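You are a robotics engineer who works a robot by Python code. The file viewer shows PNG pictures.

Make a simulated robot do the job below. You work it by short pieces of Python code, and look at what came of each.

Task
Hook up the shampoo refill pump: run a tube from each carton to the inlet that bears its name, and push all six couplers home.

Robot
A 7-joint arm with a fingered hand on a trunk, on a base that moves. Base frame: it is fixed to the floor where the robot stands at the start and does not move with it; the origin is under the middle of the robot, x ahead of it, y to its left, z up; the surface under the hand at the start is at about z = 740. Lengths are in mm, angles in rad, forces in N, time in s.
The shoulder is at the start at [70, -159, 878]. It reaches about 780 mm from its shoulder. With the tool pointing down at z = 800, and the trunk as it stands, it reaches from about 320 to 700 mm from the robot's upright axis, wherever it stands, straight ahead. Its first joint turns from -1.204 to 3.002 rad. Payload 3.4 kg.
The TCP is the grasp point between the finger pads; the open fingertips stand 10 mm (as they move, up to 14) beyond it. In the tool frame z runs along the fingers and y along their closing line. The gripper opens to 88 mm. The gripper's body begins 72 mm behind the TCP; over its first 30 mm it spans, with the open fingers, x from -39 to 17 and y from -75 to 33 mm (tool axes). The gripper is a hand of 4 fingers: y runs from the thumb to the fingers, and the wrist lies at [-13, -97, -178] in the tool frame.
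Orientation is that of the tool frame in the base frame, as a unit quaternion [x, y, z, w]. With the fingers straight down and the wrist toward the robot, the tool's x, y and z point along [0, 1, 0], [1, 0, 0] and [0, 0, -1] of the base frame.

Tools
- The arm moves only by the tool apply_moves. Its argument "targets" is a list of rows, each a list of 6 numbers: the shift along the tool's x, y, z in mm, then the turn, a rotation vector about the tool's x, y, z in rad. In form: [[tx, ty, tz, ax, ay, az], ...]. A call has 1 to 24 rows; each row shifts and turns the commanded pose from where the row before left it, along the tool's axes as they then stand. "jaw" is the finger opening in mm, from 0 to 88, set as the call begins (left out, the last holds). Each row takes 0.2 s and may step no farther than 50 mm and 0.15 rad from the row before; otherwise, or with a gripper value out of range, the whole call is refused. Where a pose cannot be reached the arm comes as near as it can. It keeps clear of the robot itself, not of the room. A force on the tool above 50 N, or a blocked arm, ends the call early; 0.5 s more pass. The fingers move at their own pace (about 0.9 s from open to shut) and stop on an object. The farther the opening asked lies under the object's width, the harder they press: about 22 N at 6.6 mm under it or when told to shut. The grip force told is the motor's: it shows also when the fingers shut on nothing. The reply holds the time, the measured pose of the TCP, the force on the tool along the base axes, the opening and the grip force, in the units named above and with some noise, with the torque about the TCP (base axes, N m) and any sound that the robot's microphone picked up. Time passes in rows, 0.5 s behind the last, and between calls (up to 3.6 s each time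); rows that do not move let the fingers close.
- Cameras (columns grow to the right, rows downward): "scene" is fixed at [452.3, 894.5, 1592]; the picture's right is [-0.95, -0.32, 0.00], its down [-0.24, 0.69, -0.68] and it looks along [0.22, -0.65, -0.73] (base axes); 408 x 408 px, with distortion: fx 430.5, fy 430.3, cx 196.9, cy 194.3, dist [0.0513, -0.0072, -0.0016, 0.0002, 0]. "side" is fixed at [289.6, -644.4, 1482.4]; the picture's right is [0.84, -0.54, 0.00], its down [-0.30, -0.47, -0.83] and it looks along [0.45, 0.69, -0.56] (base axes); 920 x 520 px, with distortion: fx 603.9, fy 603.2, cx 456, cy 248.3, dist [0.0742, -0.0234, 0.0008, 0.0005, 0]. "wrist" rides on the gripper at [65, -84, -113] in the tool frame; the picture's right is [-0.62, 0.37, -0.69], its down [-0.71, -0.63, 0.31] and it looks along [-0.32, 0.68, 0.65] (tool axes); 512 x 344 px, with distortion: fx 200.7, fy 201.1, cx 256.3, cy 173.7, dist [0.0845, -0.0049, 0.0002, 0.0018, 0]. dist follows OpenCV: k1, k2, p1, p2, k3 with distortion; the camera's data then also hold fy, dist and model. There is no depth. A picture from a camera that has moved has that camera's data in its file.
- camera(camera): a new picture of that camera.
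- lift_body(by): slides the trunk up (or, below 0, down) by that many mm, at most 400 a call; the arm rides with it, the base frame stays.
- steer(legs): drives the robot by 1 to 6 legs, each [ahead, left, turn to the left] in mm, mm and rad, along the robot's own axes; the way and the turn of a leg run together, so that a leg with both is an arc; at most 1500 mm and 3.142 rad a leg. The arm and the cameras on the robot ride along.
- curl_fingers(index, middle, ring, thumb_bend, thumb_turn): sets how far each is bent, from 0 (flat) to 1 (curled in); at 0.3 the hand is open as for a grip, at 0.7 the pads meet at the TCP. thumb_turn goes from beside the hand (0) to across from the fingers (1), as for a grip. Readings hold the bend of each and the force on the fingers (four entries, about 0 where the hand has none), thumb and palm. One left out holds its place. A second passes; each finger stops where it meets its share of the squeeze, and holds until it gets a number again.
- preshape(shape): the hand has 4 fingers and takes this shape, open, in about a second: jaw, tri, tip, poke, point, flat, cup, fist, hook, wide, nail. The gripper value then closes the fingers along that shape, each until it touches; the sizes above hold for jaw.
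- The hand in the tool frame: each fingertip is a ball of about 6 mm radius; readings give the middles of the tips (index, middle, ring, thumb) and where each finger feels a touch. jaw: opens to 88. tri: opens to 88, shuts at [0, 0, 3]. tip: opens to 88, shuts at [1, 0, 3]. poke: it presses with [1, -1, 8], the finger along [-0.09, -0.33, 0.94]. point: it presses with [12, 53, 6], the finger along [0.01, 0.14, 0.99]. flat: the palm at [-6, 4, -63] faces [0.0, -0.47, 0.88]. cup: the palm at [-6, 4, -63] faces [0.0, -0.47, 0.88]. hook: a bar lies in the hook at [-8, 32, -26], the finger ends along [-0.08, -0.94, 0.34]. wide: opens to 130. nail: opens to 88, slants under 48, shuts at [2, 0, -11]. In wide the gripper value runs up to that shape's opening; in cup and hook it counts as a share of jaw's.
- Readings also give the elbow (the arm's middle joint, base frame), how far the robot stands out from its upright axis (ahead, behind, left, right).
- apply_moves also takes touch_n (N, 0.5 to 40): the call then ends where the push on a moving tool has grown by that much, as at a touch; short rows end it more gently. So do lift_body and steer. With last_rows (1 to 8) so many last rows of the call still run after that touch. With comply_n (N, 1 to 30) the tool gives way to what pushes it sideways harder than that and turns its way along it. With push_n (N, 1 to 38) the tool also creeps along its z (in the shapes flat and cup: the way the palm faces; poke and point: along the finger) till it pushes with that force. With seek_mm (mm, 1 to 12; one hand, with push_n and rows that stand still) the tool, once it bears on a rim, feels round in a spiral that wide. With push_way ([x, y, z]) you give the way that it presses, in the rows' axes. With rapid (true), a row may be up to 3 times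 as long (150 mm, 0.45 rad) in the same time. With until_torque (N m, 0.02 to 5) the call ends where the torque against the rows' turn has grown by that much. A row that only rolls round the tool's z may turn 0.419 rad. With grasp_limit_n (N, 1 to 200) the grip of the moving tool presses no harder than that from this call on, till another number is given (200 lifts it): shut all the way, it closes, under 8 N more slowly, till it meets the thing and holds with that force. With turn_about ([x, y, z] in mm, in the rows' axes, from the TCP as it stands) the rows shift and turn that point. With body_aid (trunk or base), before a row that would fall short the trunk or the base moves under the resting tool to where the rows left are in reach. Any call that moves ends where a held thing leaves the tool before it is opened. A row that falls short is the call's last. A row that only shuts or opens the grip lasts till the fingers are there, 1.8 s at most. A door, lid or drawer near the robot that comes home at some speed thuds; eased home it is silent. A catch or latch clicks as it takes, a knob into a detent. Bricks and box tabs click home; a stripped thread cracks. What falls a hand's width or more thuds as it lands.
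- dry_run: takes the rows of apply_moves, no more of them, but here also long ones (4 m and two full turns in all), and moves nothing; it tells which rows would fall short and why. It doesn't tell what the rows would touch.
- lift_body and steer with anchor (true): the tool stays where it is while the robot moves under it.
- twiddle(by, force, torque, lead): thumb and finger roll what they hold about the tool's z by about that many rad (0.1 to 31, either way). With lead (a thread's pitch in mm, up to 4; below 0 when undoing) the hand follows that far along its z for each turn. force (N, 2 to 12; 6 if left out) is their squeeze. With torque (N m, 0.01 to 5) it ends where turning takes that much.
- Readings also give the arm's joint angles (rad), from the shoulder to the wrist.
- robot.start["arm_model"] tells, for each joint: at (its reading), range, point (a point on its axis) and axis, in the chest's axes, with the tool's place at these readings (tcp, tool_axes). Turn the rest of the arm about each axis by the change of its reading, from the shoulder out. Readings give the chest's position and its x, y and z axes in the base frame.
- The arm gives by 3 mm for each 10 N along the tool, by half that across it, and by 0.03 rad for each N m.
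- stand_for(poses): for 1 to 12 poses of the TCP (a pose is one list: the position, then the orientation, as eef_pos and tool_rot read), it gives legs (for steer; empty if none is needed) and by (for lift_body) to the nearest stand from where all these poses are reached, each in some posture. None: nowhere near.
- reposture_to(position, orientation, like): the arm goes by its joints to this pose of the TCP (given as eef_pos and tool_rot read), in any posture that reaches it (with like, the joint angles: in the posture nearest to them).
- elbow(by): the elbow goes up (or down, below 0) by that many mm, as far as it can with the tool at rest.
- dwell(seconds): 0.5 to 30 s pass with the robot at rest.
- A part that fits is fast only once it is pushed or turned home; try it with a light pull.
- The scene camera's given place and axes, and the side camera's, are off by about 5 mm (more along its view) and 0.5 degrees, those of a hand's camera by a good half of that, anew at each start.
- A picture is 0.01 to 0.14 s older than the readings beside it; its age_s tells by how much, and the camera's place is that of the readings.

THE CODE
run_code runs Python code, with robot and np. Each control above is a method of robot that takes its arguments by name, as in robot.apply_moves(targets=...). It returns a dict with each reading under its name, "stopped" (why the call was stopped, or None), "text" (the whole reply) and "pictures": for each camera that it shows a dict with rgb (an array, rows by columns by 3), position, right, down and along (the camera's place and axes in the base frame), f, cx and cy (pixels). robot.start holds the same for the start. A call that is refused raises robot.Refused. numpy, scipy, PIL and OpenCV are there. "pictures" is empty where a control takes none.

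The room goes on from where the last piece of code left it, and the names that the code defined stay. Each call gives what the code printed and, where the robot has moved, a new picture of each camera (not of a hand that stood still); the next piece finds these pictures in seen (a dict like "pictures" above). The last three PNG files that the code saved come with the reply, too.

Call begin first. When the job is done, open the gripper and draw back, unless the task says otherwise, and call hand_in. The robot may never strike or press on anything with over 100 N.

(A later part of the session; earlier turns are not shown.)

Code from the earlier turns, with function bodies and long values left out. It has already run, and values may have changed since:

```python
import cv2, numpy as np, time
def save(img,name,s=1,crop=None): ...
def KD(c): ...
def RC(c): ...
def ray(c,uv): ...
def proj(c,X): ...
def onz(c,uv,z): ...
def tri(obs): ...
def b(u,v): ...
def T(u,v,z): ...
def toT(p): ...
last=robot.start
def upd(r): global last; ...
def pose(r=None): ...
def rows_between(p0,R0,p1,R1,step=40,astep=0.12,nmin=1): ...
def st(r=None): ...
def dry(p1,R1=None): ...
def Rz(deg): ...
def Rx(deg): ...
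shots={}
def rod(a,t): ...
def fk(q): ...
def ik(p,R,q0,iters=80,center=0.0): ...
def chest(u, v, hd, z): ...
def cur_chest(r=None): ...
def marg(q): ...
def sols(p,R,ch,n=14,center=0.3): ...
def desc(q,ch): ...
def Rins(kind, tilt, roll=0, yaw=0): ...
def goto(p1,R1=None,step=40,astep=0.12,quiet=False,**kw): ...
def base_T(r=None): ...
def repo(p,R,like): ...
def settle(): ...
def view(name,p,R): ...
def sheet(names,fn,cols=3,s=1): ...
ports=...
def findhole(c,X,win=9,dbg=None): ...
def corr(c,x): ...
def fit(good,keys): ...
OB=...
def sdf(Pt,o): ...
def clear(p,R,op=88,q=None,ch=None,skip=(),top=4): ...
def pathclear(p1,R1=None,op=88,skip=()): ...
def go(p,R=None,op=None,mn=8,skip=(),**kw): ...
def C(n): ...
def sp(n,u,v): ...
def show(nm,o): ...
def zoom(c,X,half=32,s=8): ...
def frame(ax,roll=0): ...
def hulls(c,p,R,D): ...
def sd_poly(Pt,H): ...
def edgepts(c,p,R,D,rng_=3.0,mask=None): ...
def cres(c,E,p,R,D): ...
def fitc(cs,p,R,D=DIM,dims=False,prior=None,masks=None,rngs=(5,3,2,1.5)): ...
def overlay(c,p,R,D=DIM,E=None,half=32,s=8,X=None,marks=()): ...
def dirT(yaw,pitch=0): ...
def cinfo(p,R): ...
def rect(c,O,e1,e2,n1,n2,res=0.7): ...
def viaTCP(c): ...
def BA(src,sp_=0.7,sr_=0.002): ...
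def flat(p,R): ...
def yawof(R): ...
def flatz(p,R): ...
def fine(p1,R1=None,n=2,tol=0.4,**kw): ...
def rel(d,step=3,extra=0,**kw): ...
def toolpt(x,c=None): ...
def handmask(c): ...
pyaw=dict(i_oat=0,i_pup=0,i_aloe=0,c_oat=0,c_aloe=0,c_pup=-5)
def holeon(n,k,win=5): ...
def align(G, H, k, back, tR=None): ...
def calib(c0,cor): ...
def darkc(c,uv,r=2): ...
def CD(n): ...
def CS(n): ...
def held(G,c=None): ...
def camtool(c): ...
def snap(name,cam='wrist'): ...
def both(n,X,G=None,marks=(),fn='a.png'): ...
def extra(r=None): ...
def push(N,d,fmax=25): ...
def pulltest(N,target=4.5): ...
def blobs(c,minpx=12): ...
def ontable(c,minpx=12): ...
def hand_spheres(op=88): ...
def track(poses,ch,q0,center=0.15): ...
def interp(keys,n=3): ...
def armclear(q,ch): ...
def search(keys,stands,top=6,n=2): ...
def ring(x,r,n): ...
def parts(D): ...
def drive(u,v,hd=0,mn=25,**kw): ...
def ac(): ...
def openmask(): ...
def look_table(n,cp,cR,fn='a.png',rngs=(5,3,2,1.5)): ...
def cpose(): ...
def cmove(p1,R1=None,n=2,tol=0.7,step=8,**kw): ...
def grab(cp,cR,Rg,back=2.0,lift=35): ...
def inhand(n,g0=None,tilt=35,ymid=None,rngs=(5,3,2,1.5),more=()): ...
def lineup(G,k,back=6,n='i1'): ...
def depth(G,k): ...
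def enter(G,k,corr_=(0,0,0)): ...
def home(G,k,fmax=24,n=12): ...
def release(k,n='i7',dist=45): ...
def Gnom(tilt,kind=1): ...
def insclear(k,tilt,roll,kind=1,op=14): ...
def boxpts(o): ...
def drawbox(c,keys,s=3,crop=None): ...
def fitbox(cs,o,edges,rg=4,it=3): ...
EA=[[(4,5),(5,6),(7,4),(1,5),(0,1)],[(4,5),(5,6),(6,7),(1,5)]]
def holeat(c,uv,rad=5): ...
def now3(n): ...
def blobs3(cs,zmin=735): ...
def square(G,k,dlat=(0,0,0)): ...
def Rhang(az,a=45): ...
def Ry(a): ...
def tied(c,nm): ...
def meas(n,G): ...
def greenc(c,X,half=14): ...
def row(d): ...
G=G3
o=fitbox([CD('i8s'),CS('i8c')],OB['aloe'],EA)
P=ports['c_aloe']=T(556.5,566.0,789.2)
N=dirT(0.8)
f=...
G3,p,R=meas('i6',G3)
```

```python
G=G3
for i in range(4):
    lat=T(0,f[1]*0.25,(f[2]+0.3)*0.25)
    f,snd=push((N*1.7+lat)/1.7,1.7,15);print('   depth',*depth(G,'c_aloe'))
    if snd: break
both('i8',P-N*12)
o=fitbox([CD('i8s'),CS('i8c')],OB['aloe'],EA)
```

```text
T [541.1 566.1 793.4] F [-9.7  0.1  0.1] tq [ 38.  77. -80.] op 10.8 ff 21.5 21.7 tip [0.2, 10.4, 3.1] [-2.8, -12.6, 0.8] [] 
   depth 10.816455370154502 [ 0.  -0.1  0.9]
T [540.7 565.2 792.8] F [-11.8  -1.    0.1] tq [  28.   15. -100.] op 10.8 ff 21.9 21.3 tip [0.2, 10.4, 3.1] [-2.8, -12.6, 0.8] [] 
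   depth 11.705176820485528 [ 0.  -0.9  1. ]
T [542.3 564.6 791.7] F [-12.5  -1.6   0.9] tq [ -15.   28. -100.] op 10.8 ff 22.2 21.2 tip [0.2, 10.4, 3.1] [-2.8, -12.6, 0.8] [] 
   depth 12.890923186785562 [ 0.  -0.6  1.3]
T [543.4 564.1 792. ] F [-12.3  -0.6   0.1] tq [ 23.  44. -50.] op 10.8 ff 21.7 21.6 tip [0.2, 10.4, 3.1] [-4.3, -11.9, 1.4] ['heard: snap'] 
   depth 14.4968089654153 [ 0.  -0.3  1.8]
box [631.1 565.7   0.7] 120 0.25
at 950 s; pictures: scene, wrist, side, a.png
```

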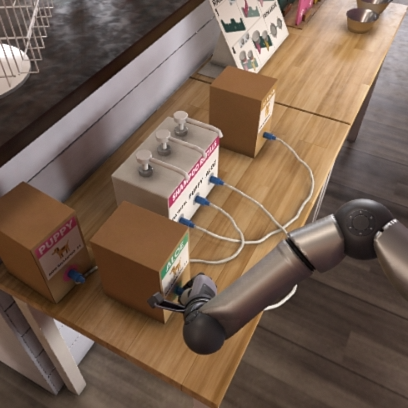

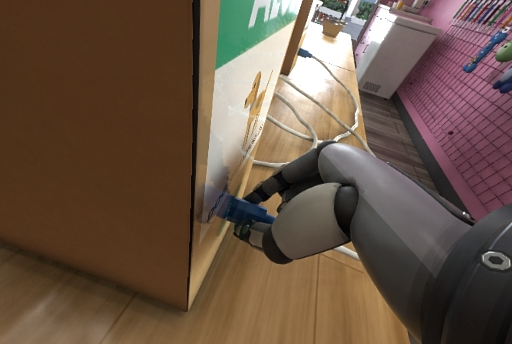

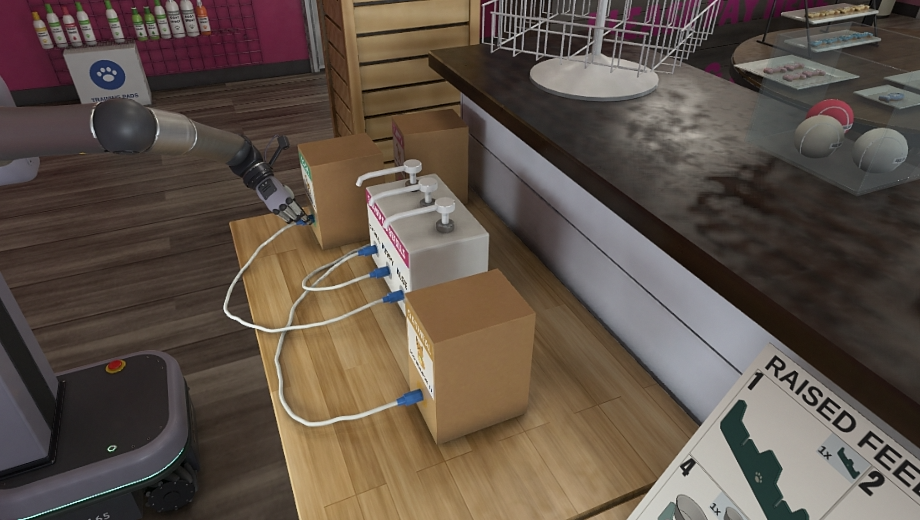

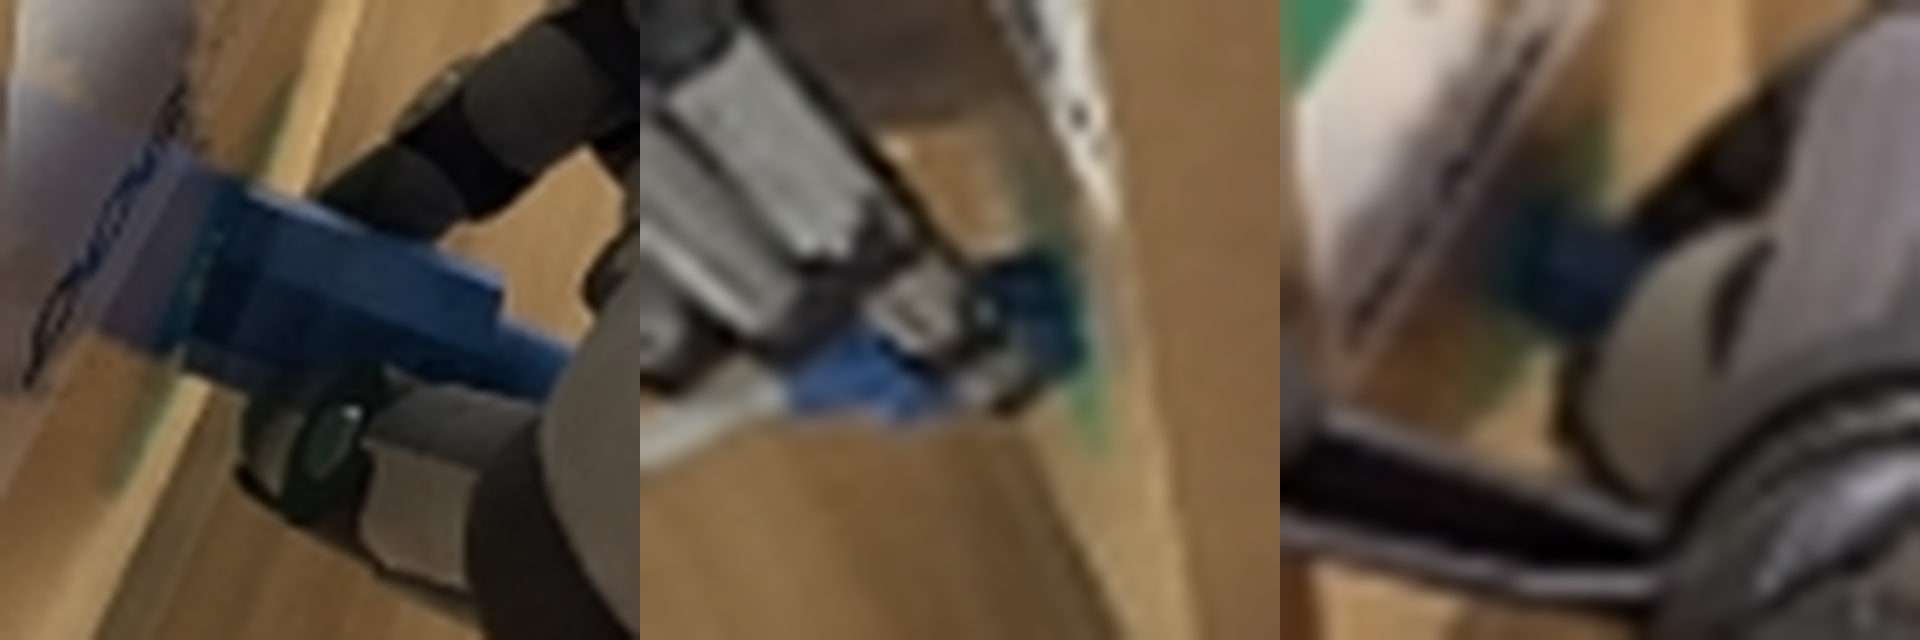

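```python
OB['aloe']=o
pulltest(N,4)
both('i9',P-N*12,fn='b.png')
upd(robot.apply_moves(targets=[[0]*6]*4,jaw=34));extra()
p0,R0=pose(); rel(-R0[:,2]*45-N*14,step=8); st();ac()
both('i7',P-N*12)
```

```text
T [543.4 565.2 791.8] F [-8.6 -0.9  1. ] tq [-16.  38. -40.] op 10.7 ff 21.2 21.0 tip [0.2, 10.4, 3.1] [-3.2, -12.1, 1.1] [] 
T [541.8 564.1 792.6] F [-4.2 -0.1  0.3] tq [  7.  21. -30.] op 10.7 ff 20.9 20.7 tip [1.1, 11.1, 3.5] [-3.0, -12.9, 1.5] [] 
T [541.6 564.  792.6] F [-3.1 -0.3 -0.4] tq [-30.  -5.   0.] op 10.8 ff 20.8 20.6 tip [1.1, 11.1, 3.5] [-3.0, -12.9, 1.5] [] 
T [541.4 564.4 792.5] F [-1.6 -1.9 -0.5] tq [ 8. 11. 10.] op 10.7 ff 21.5 20.0 tip [1.1, 11.1, 3.5] [-0.8, -12.6, 0.9] [] 
T [541.9 563.9 791.8] F [-0.  -2.5  0.3] tq [ -3.  20. -10.] op 10.5 ff 21.7 19.1 tip [0.8, 11.6, 4.1] [-1.7, -12.3, 0.8] [] 
T [541.5 564.  791.6] F [ 2.2 -2.4  0.2] tq [-25.  26. -20.] op 10.5 ff 21.3 19.0 tip [0.8, 11.6, 4.1] [-1.0, -12.4, 1.7] [] 
T [540.6 565.4 792. ] F [ 4.4 -2.2  0.1] tq [-41. -57. -50.] op 10.5 ff 21.3 19.4 tip [0.8, 11.6, 4.1] [-1.0, -12.4, 1.7] [] 
T [540.6 565.4 792. ] F [ 4.4 -1.5  0.2] tq [-30.  -5. -60.] op 10.5 ff 21.2 19.5 tip [0.8, 11.6, 4.1] [-1.0, -12.4, 1.7] [] 
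   | mean force: [0.11, -0.24, 0.08] ; finger forces: [0.0, 0.0, 0.1, 0.0, 0.0, 0.0] ; fingertips: [[-0.1, 22.9, 3.5], [-6.7, -3.1, -40.6], [-20.7, -6.2, -47.1], [-1.0, -24.4, 1.6]]
t 965.4 T [500.9 567.7 828.7] F_T [-0.2  0.8  0. ] tq [-18. -13.  30.] open 34.7 gf 0.0 stop None q [1.864, 0.621, 0.916, 1.859, 0.949, 1.625, -0.002]
   clear [(46, 'aloe', 'thumb'), (79, 'table', 'thumb'), (173, 'pump', 'fing'), (193, 'spout', 'fing')] elbow [ 254.9  462.6 1099.9]
at 965 s; pictures: scene, wrist, side, b.png, a.png
```

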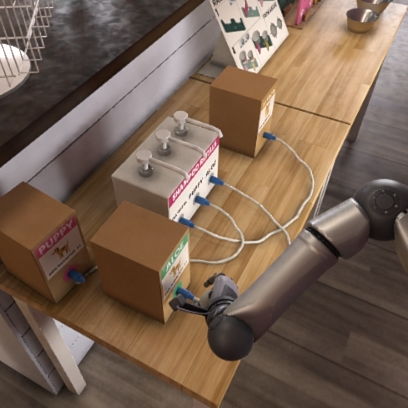

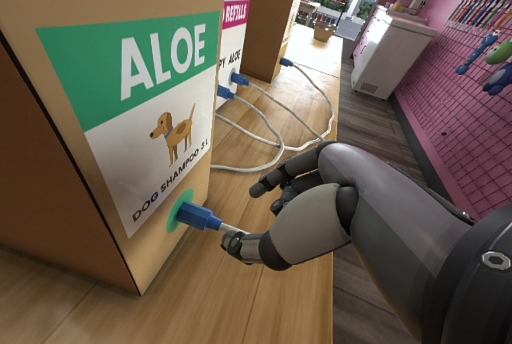

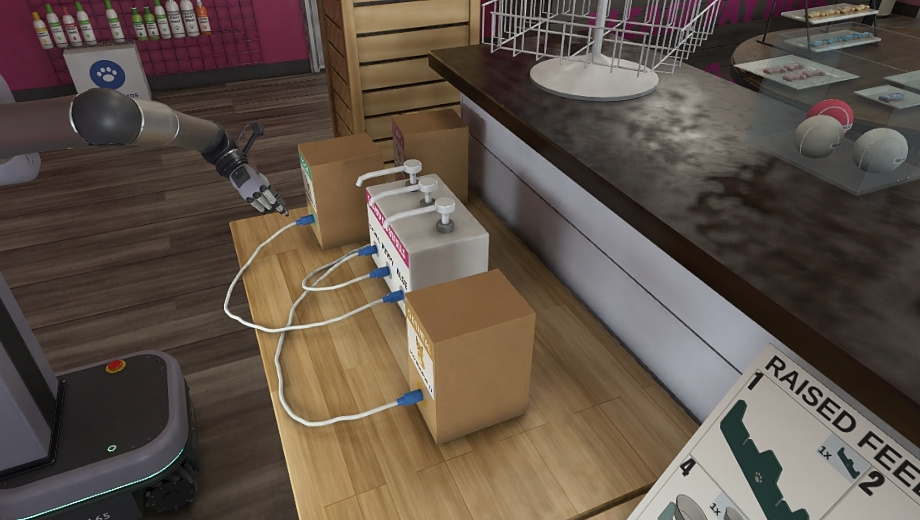

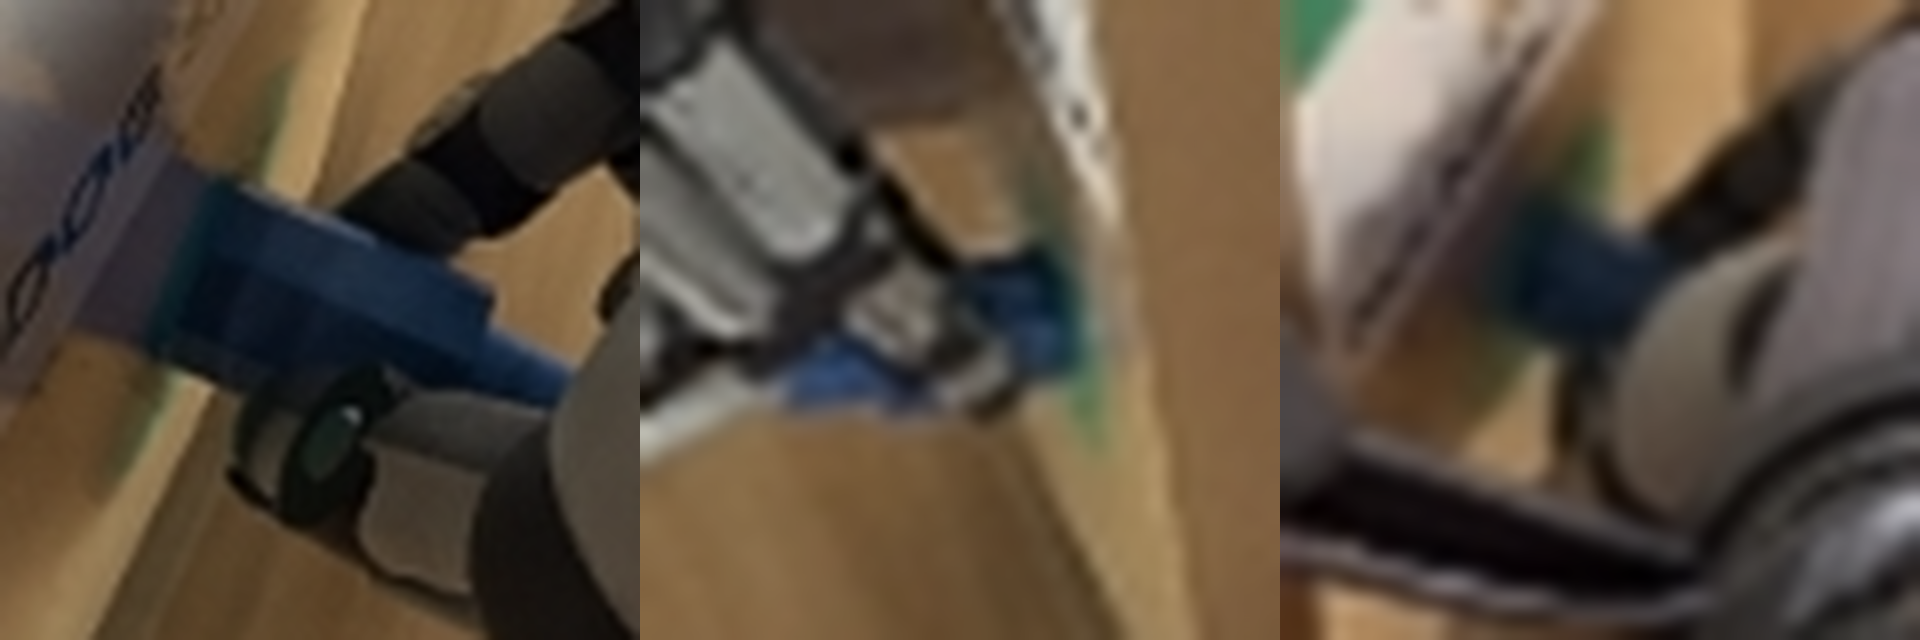

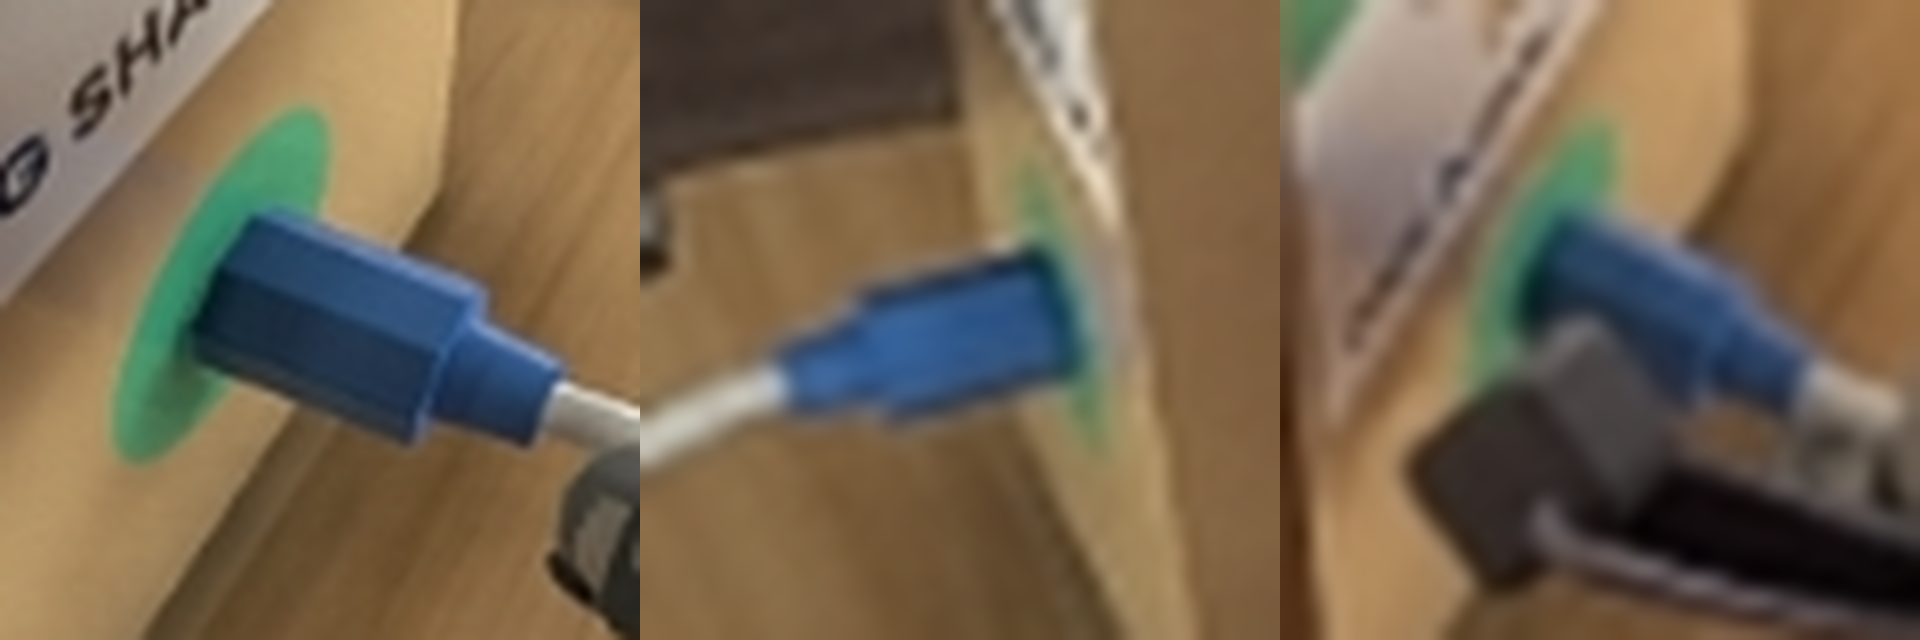

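```python
go(T(470,600,900),Rins(1,38,0,15),step=20)
go(T(480,740,900),Rins(1,38,0,35),step=20)
go(T(600,745,860),Rins(1,35,0,25),step=20);ac()
w,d,s=now3('f0')
save(np.hstack([zoom(w,T(760,600,775),70,6)[0],zoom(s,T(750,600,775),35,12)[0]]),'a.png')
```

```text
t 966.9 T [470.2 602.1 900.1] F_T [-0.2  0.3  0.4] tq [  0.   0. -10.] open 34.7 gf 0.0 stop None q [2.096, 0.815, 0.929, 2.19, 0.887, 1.525, -0.178]
t 969.0 T [478.9 740.8 899.2] F_T [ 0.2 -0.1  0.5] tq [ 7. 21.  0.] open 34.7 gf 0.0 stop None q [2.021, 0.515, 1.047, 2.091, 0.892, 1.4, -0.243]
t 970.8 T [599.1 744.4 859.5] F_T [ 0.7  0.3 -0.5] tq [ 33. -15.   0.] open 34.7 gf 0.1 stop None q [1.815, 0.244, 1.052, 1.412, 0.998, 1.279, -0.436]
   clear [(65, 'aloe', 'palm'), (111, 'table', 'fing'), (174, 'pup', 'fing'), (258, 'pump', 'fing')] elbow [ 295.4  564.1 1106.4]
at 971 s; pictures: scene, wrist, side, a.png
```

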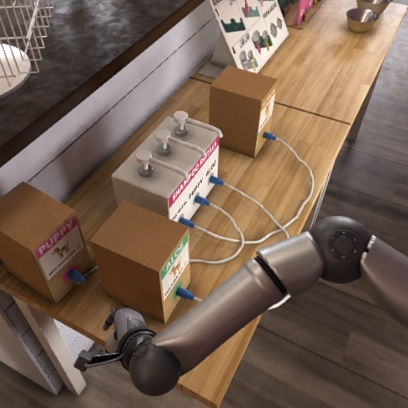

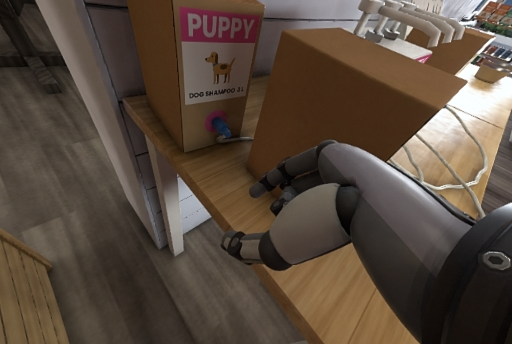

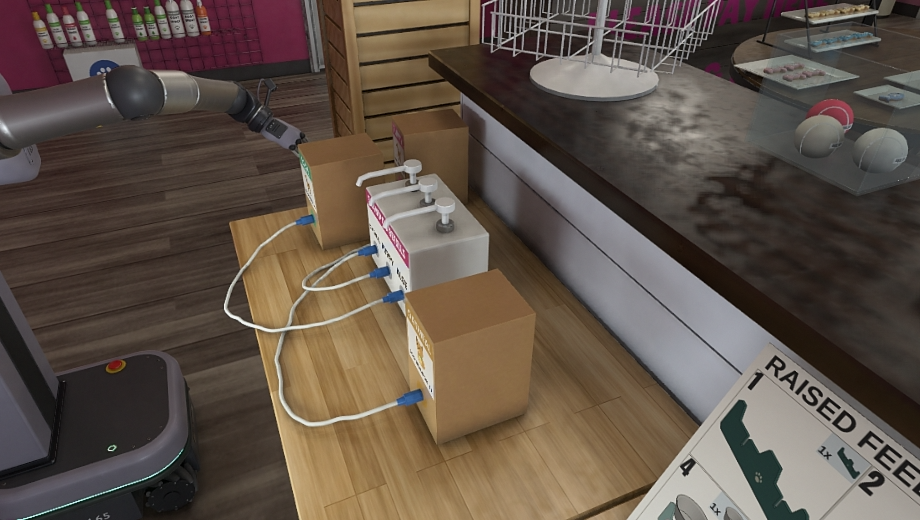

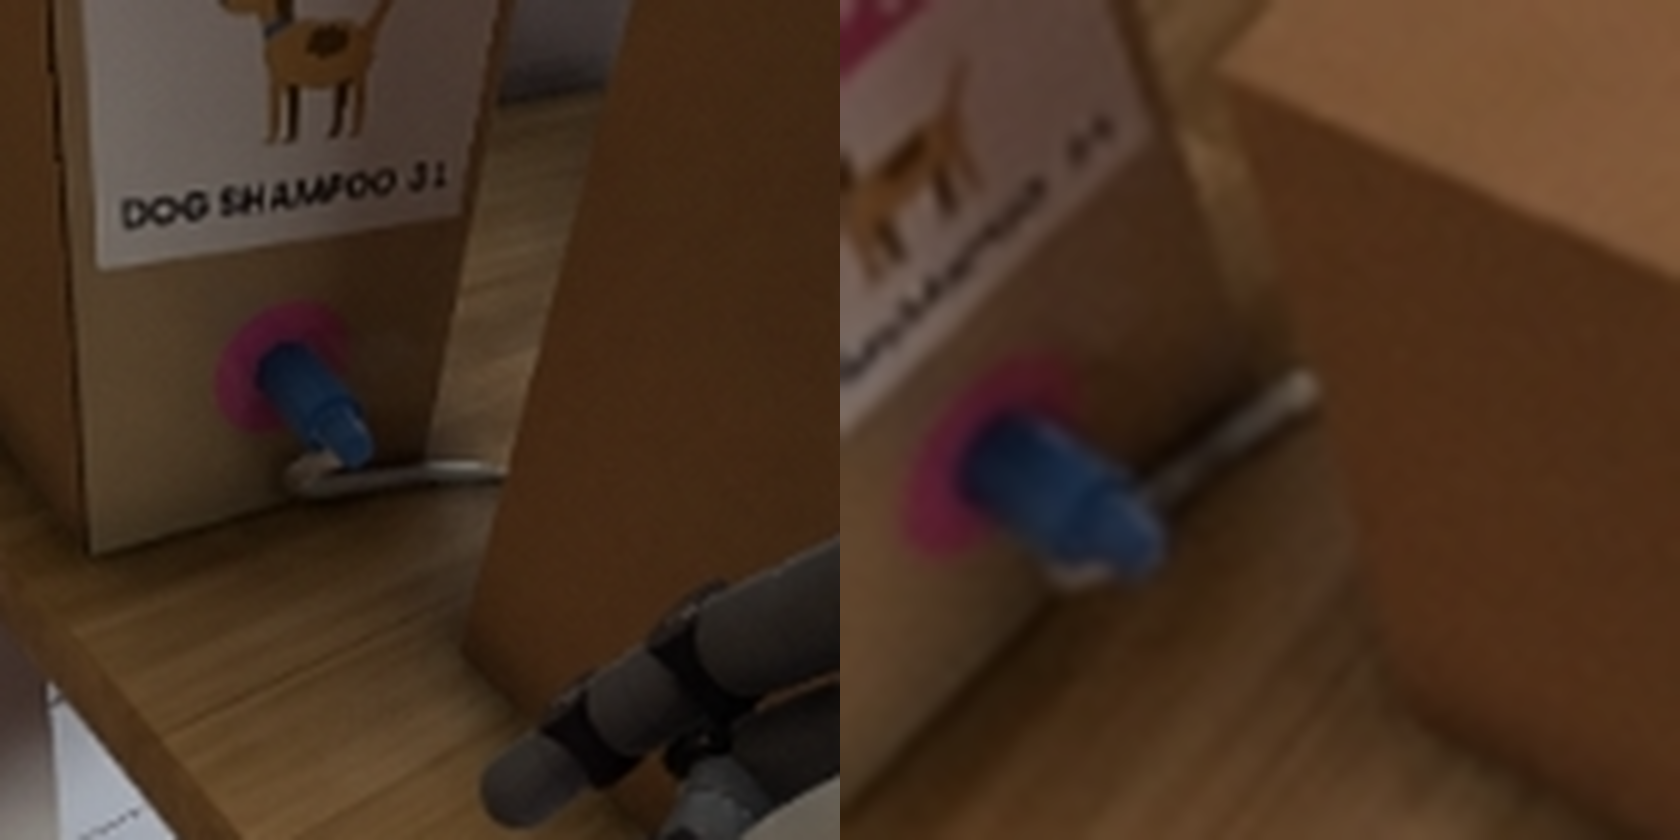

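```python
go(T(470,740,900),Rins(1,38,0,35),step=20)
go(T(420,600,920),Rins(1,30,0,60),step=20)
go(T(440,470,880),Rins(1,20,0,90),step=20);ac()
w,d,s=now3('f1')
save(shots['f1']['rgb'],'a.png',2.5)
```

```text
t 972.7 T [469.7 738.1 899.3] F_T [ 0.2  0.3 -1.5] tq [ -8. -11. -20.] open 34.7 gf 0.0 stop None q [2.026, 0.522, 1.047, 2.126, 0.887, 1.419, -0.223]
t 974.9 T [420.5 601.7 920.6] F_T [-0.1  0.9 -0.3] tq [-2. 10. 20.] open 34.7 gf 0.1 stop None q [2.372, 1.314, 0.792, 2.37, 0.969, 1.018, -1.206]
t 977.1 T [440.2 469.8 879.9] F_T [0.3 0.  0.3] tq [ 23. -17. -10.] open 34.7 gf 0.1 stop None q [2.389, 1.529, 0.709, 1.878, 1.677, 0.796, -2.735]
   clear [(86, 'aloe', 'fing'), (131, 'table', 'thumb'), (138, 'spout', 'fing'), (159, 'pump', 'fing')] elbow [  59.2  329.9 1058.5]
at 977 s; pictures: scene, wrist, side, a.png
```

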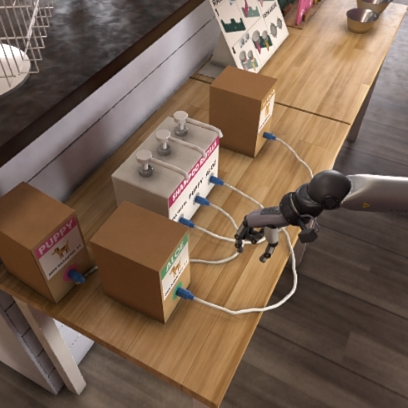

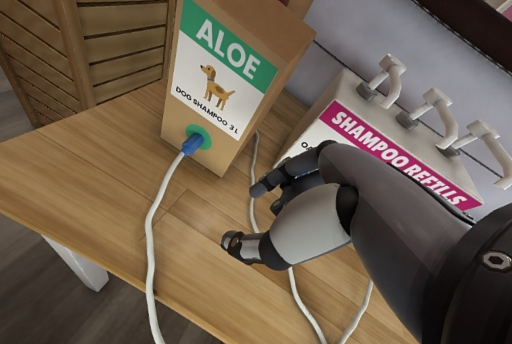

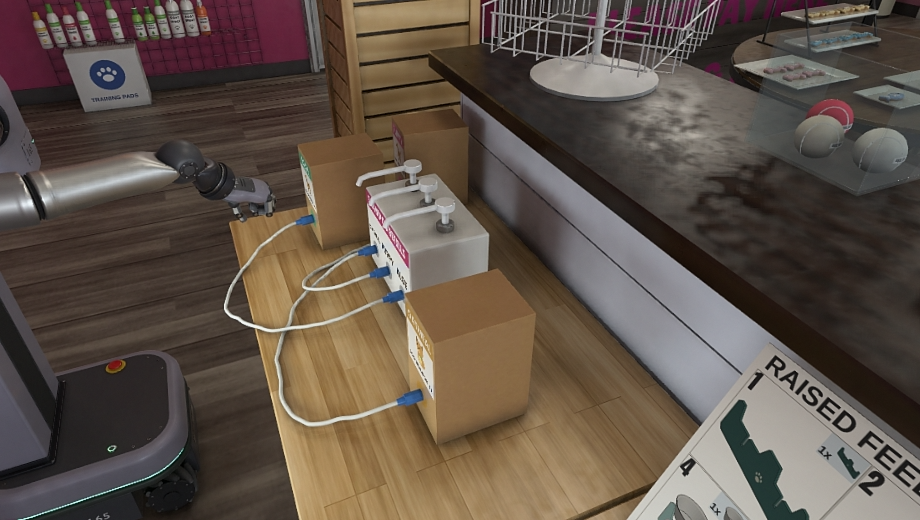

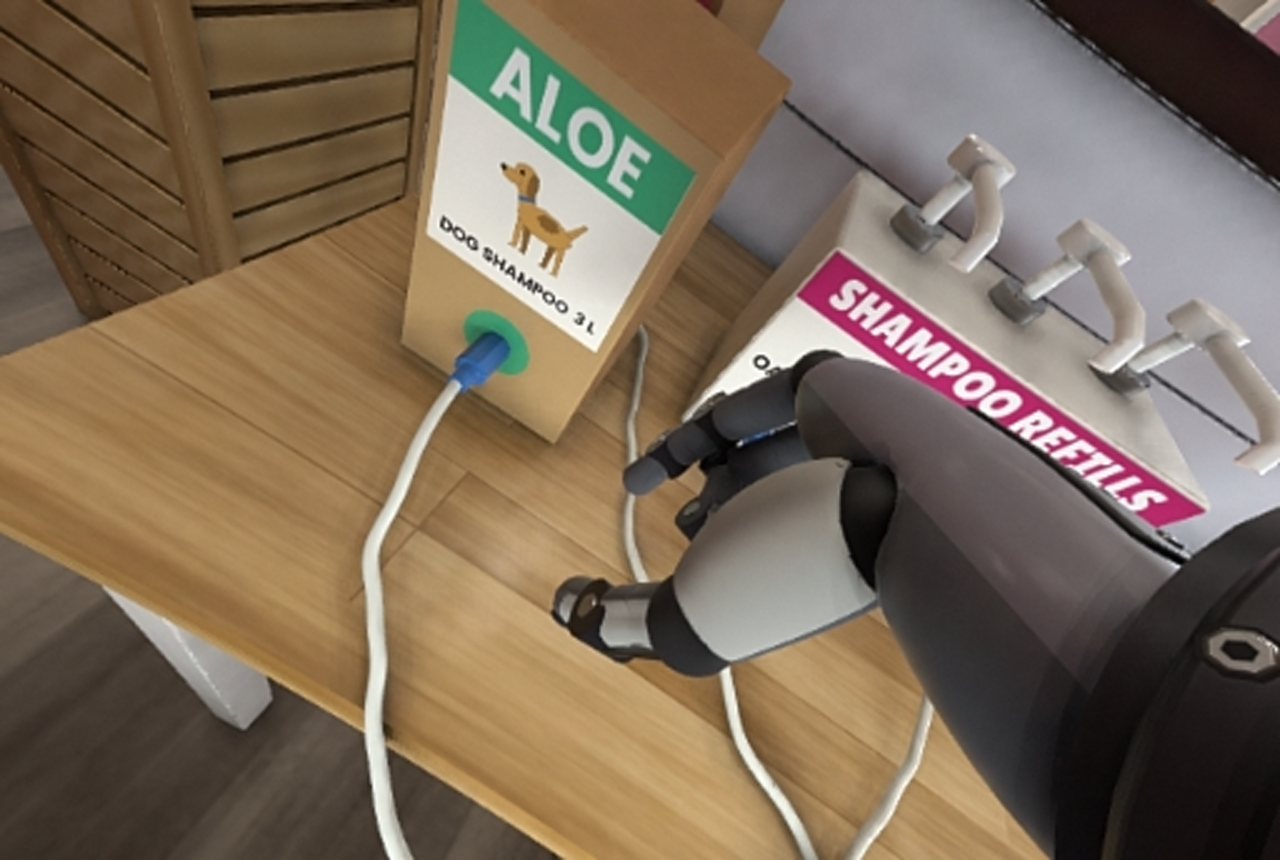

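```python
for q in [(643,332),(640,380),(631,430),(629,500),(632,555),(727,680),(737,735),(770,785),(805,845)]:
    print(q,toT(onz(w,np.array(q)/2.5,743.5)))
c=CS('f0c')
im=cv2.resize(np.ascontiguousarray(c['rgb'][180:300,160:290]),None,fx=8,fy=8,interpolation=cv2.INTER_CUBIC)
for u in range(460,620,20):
    for v in range(320,500,20):
        q=proj(c,T(u,v,744))[0];x,y=int((q[0]-160+.5)*8),int((q[1]-180+.5)*8)
        cv2.circle(im,(x,y),2,(255,0,0),-1)
        if u%40==20 and v%40==0: cv2.putText(im,'%d,%d'%(u,v),(x+3,y-3),0,0.4,(255,255,0),1)
save(im,'a.png')
```

```text
(643, 332) [710.8 505.2 743.5]
(640, 380) [657.8 484.3 743.5]
(631, 430) [607.3 469.4 743.5]
(629, 500) [554.3 446.2 743.5]
(632, 555) [521.4 428.4 743.5]
(727, 680) [489.4 347.  743.5]
(737, 735) [467.  333.9 743.5]
(770, 785) [455.7 309.7 743.5]
(805, 845) [441.9 285.5 743.5]
at 977 s; pictures: a.png
```

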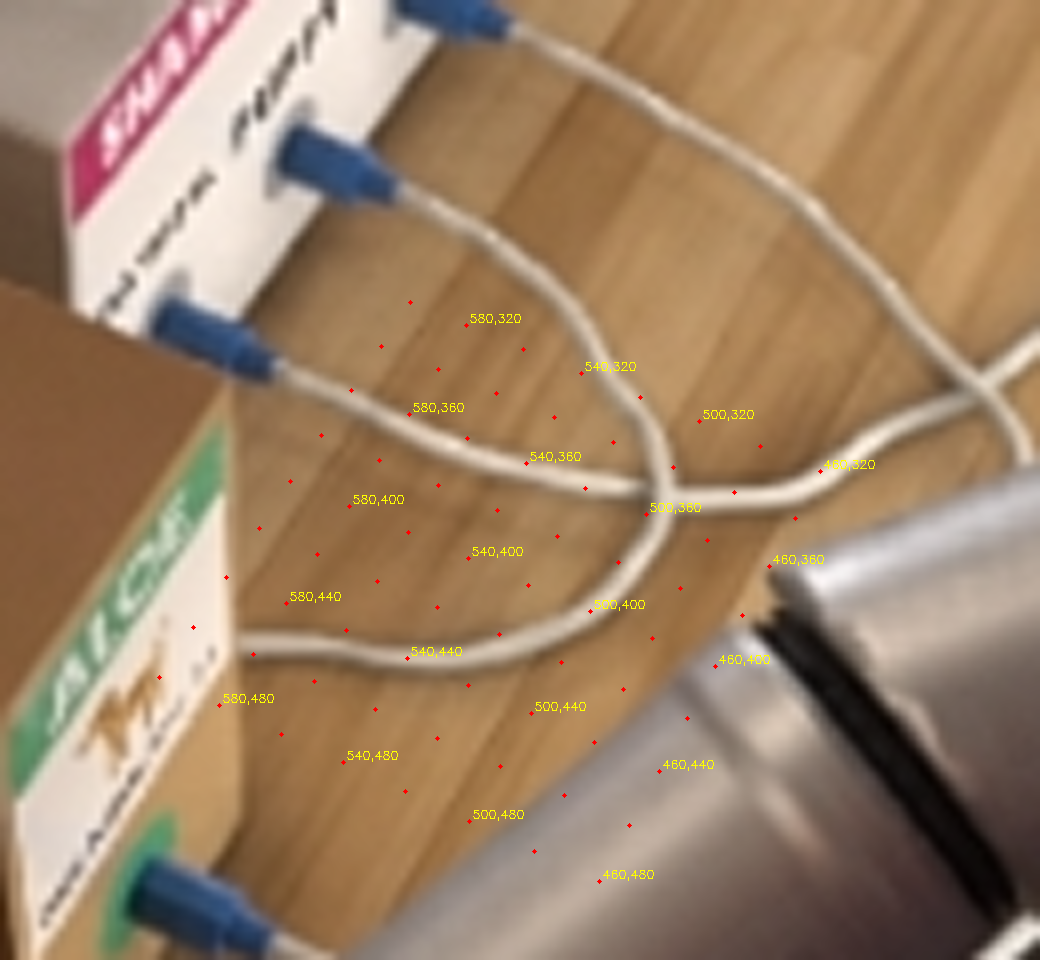

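```python
Rt=Rins(1,35,0,28);pt=T(539.5,438.7,752.5)
print(clear(pt,Rt,10,top=3))
go(T(490,450,850),Rins(1,30,0,50),step=20)
upd(robot.apply_moves(targets=[[0]*6]*3,jaw=3))
go(pt+[0,0,25],Rt,step=12);ac()
cmove(pt+[0,0,12],Rt,touch_n=3)
both('f2',pt,marks=[]);c=C('f2')
im,(x0,y0,s_)=zoom(c,pt,50,8);im=im.copy()
for X in [pt+[0,0,-9]+dirT(28)*k for k in (-20,-10,0,10,20,30,40)]+[toolpt(t,shots['f2']) for t in last['fingertips'][::3]]:
    q=proj(c,X)[0];cv2.drawMarker(im,(int((q[0]-x0+.5)*s_),int((q[1]-y0+.5)*s_)),(255,0,0),cv2.MARKER_CROSS,10,1)
save(im,'b.png');print(last['fingertips'])
```

```text
[(4, 'table', 'thumb'), (45, 'aloe', 'cam'), (92, 'pump', 'fing')]
t 979.0 T [491.6 448.1 848.8] F_T [-0.3  0.1 -0.5] tq [20.  3.  0.] open 34.7 gf 0.2 stop None q [2.257, 1.386, 0.648, 1.915, 0.935, 0.698, -1.412]
t 983.1 T [537.5 439.1 777.5] F_T [-0.3 -0.7 -0.4] tq [ 25. -26. -20.] open 0.3 gf 0.1 stop None q [1.871, 1.086, 0.742, 1.723, 0.541, 0.794, -0.557]
   clear [(29, 'table', 'thumb'), (47, 'aloe', 'cam'), (96, 'pump', 'fing'), (126, 'spout', 'palm')] elbow [ 166.8  371.1 1075.3]
  cam TCP [539.5 438.1 764.3] target [539.5 438.7 764.5] F [ 0.3 -0.1  0.1]
[[2.2, 8.1, 4.1], [-6.9, -2.7, -38.9], [-20.7, -6.2, -47.1], [0.7, -7.7, 3.8]]
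at 984 s; pictures: scene, wrist, side, a.png, b.png
```

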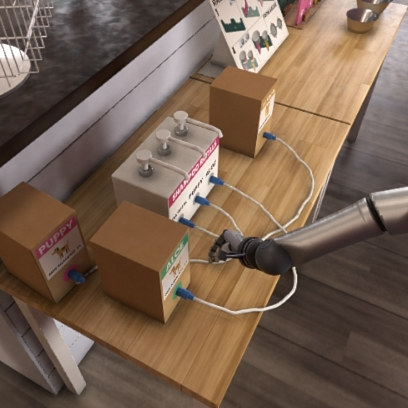

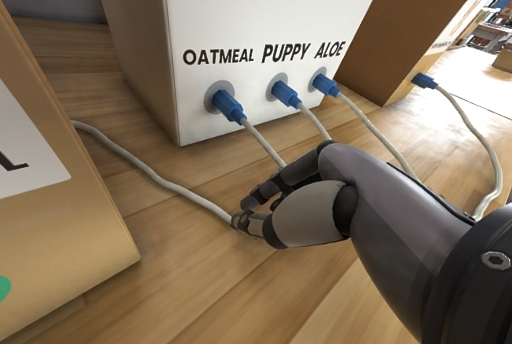

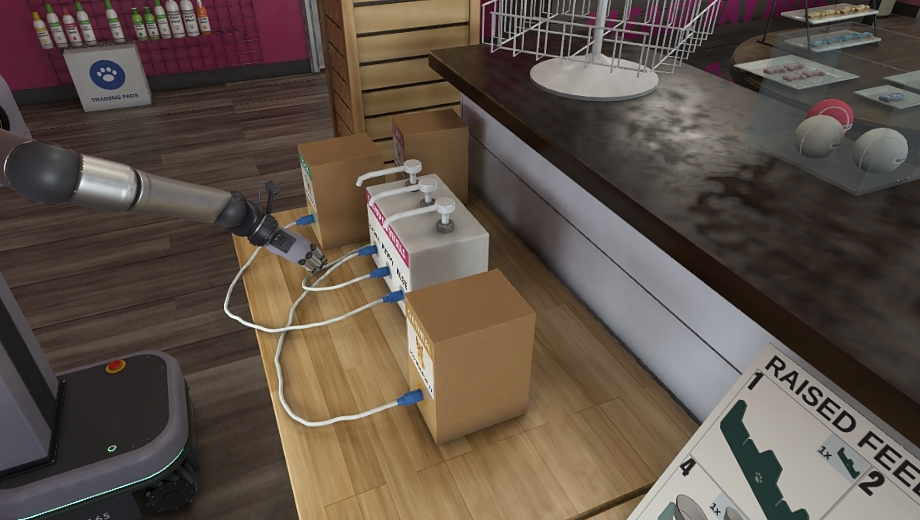

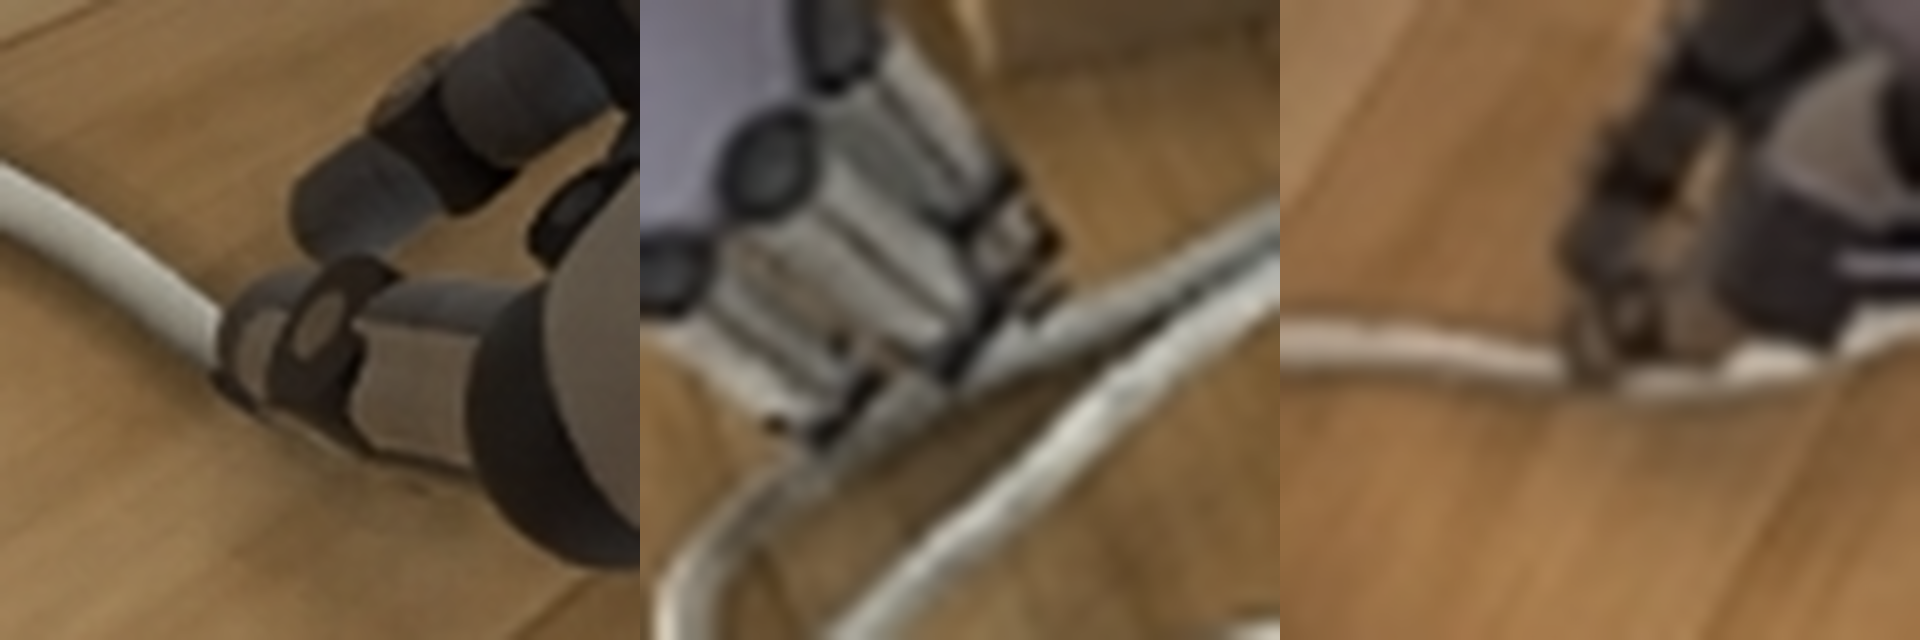

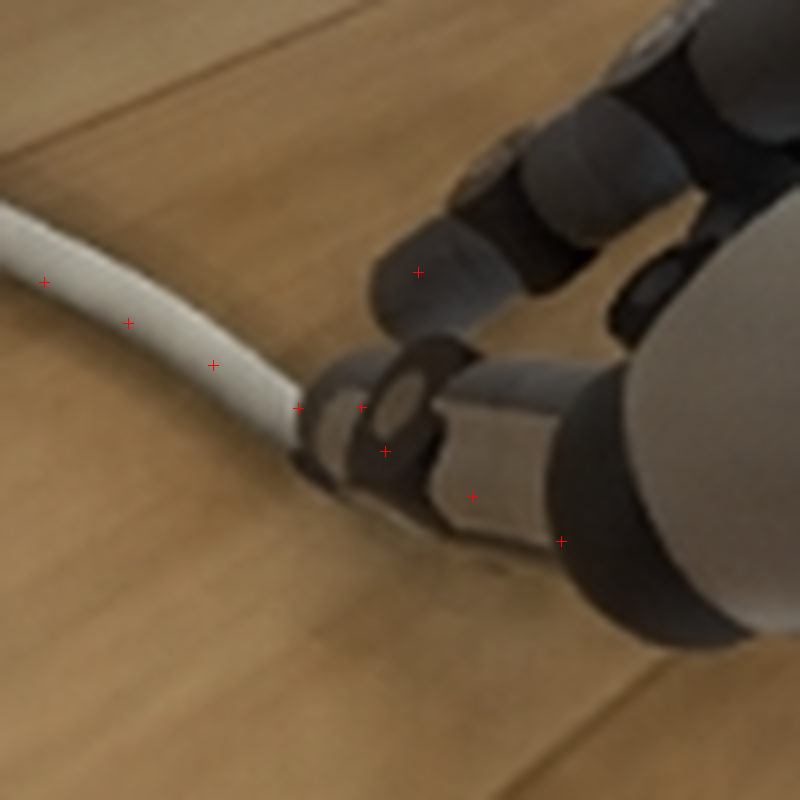

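```python
rel(dirT(118)*1.2+np.array([0,0,-6]),step=2,touch_n=2.5)
rel([0,0,-10],step=0.8,touch_n=2.5,extra=2);st();settle();extra()
rel(-dirT(26)*35,step=2.5,touch_n=5,extra=2);st();extra()
w,d,s=now3('f3')
save(np.hstack([zoom(CS('f0c'),T(750,600,775),35,12)[0],zoom(s,T(750,600,775),35,12)[0]]),'a.png')
```

```text
t 988.5 T [541.  439.9 750. ] F_T [1.1 0.4 2.6] tq [31. -5. 10.] open 4.5 gf 0.1 stop None q [1.784, 1.038, 0.745, 1.66, 0.473, 0.752, -0.471]
   | mean force: [0.6, 0.37, 3.02] ; finger forces: [0.1, 0.1, 0.1, 0.0, 0.6, 0.0] ; fingertips: [[0.7, 8.0, 3.9], [-6.9, -2.7, -38.9], [-20.7, -6.2, -47.1], [1.3, -7.9, 3.1]] ; touch: [-, -, -, [-4.2, -8.9, 9.3]]
t 992.6 T [508.7 426.6 749.3] F_T [0.8 0.5 2.7] tq [11. -8. 20.] open 3.4 gf 0.1 stop None q [1.765, 1.18, 0.782, 1.763, 0.396, 0.777, -0.506]
   | mean force: [1.13, 0.48, 2.86] ; finger forces: [0.1, 0.0, 0.0, 0.1, 2.4, 0.0] ; fingertips: [[0.7, 8.0, 3.9], [-6.9, -2.7, -38.9], [-20.7, -6.2, -47.1], [-0.2, -9.9, 1.9]] ; touch: [-, -, -, [-5.0, -9.9, 9.2]]
at 993 s; pictures: scene, wrist, side, a.png
```

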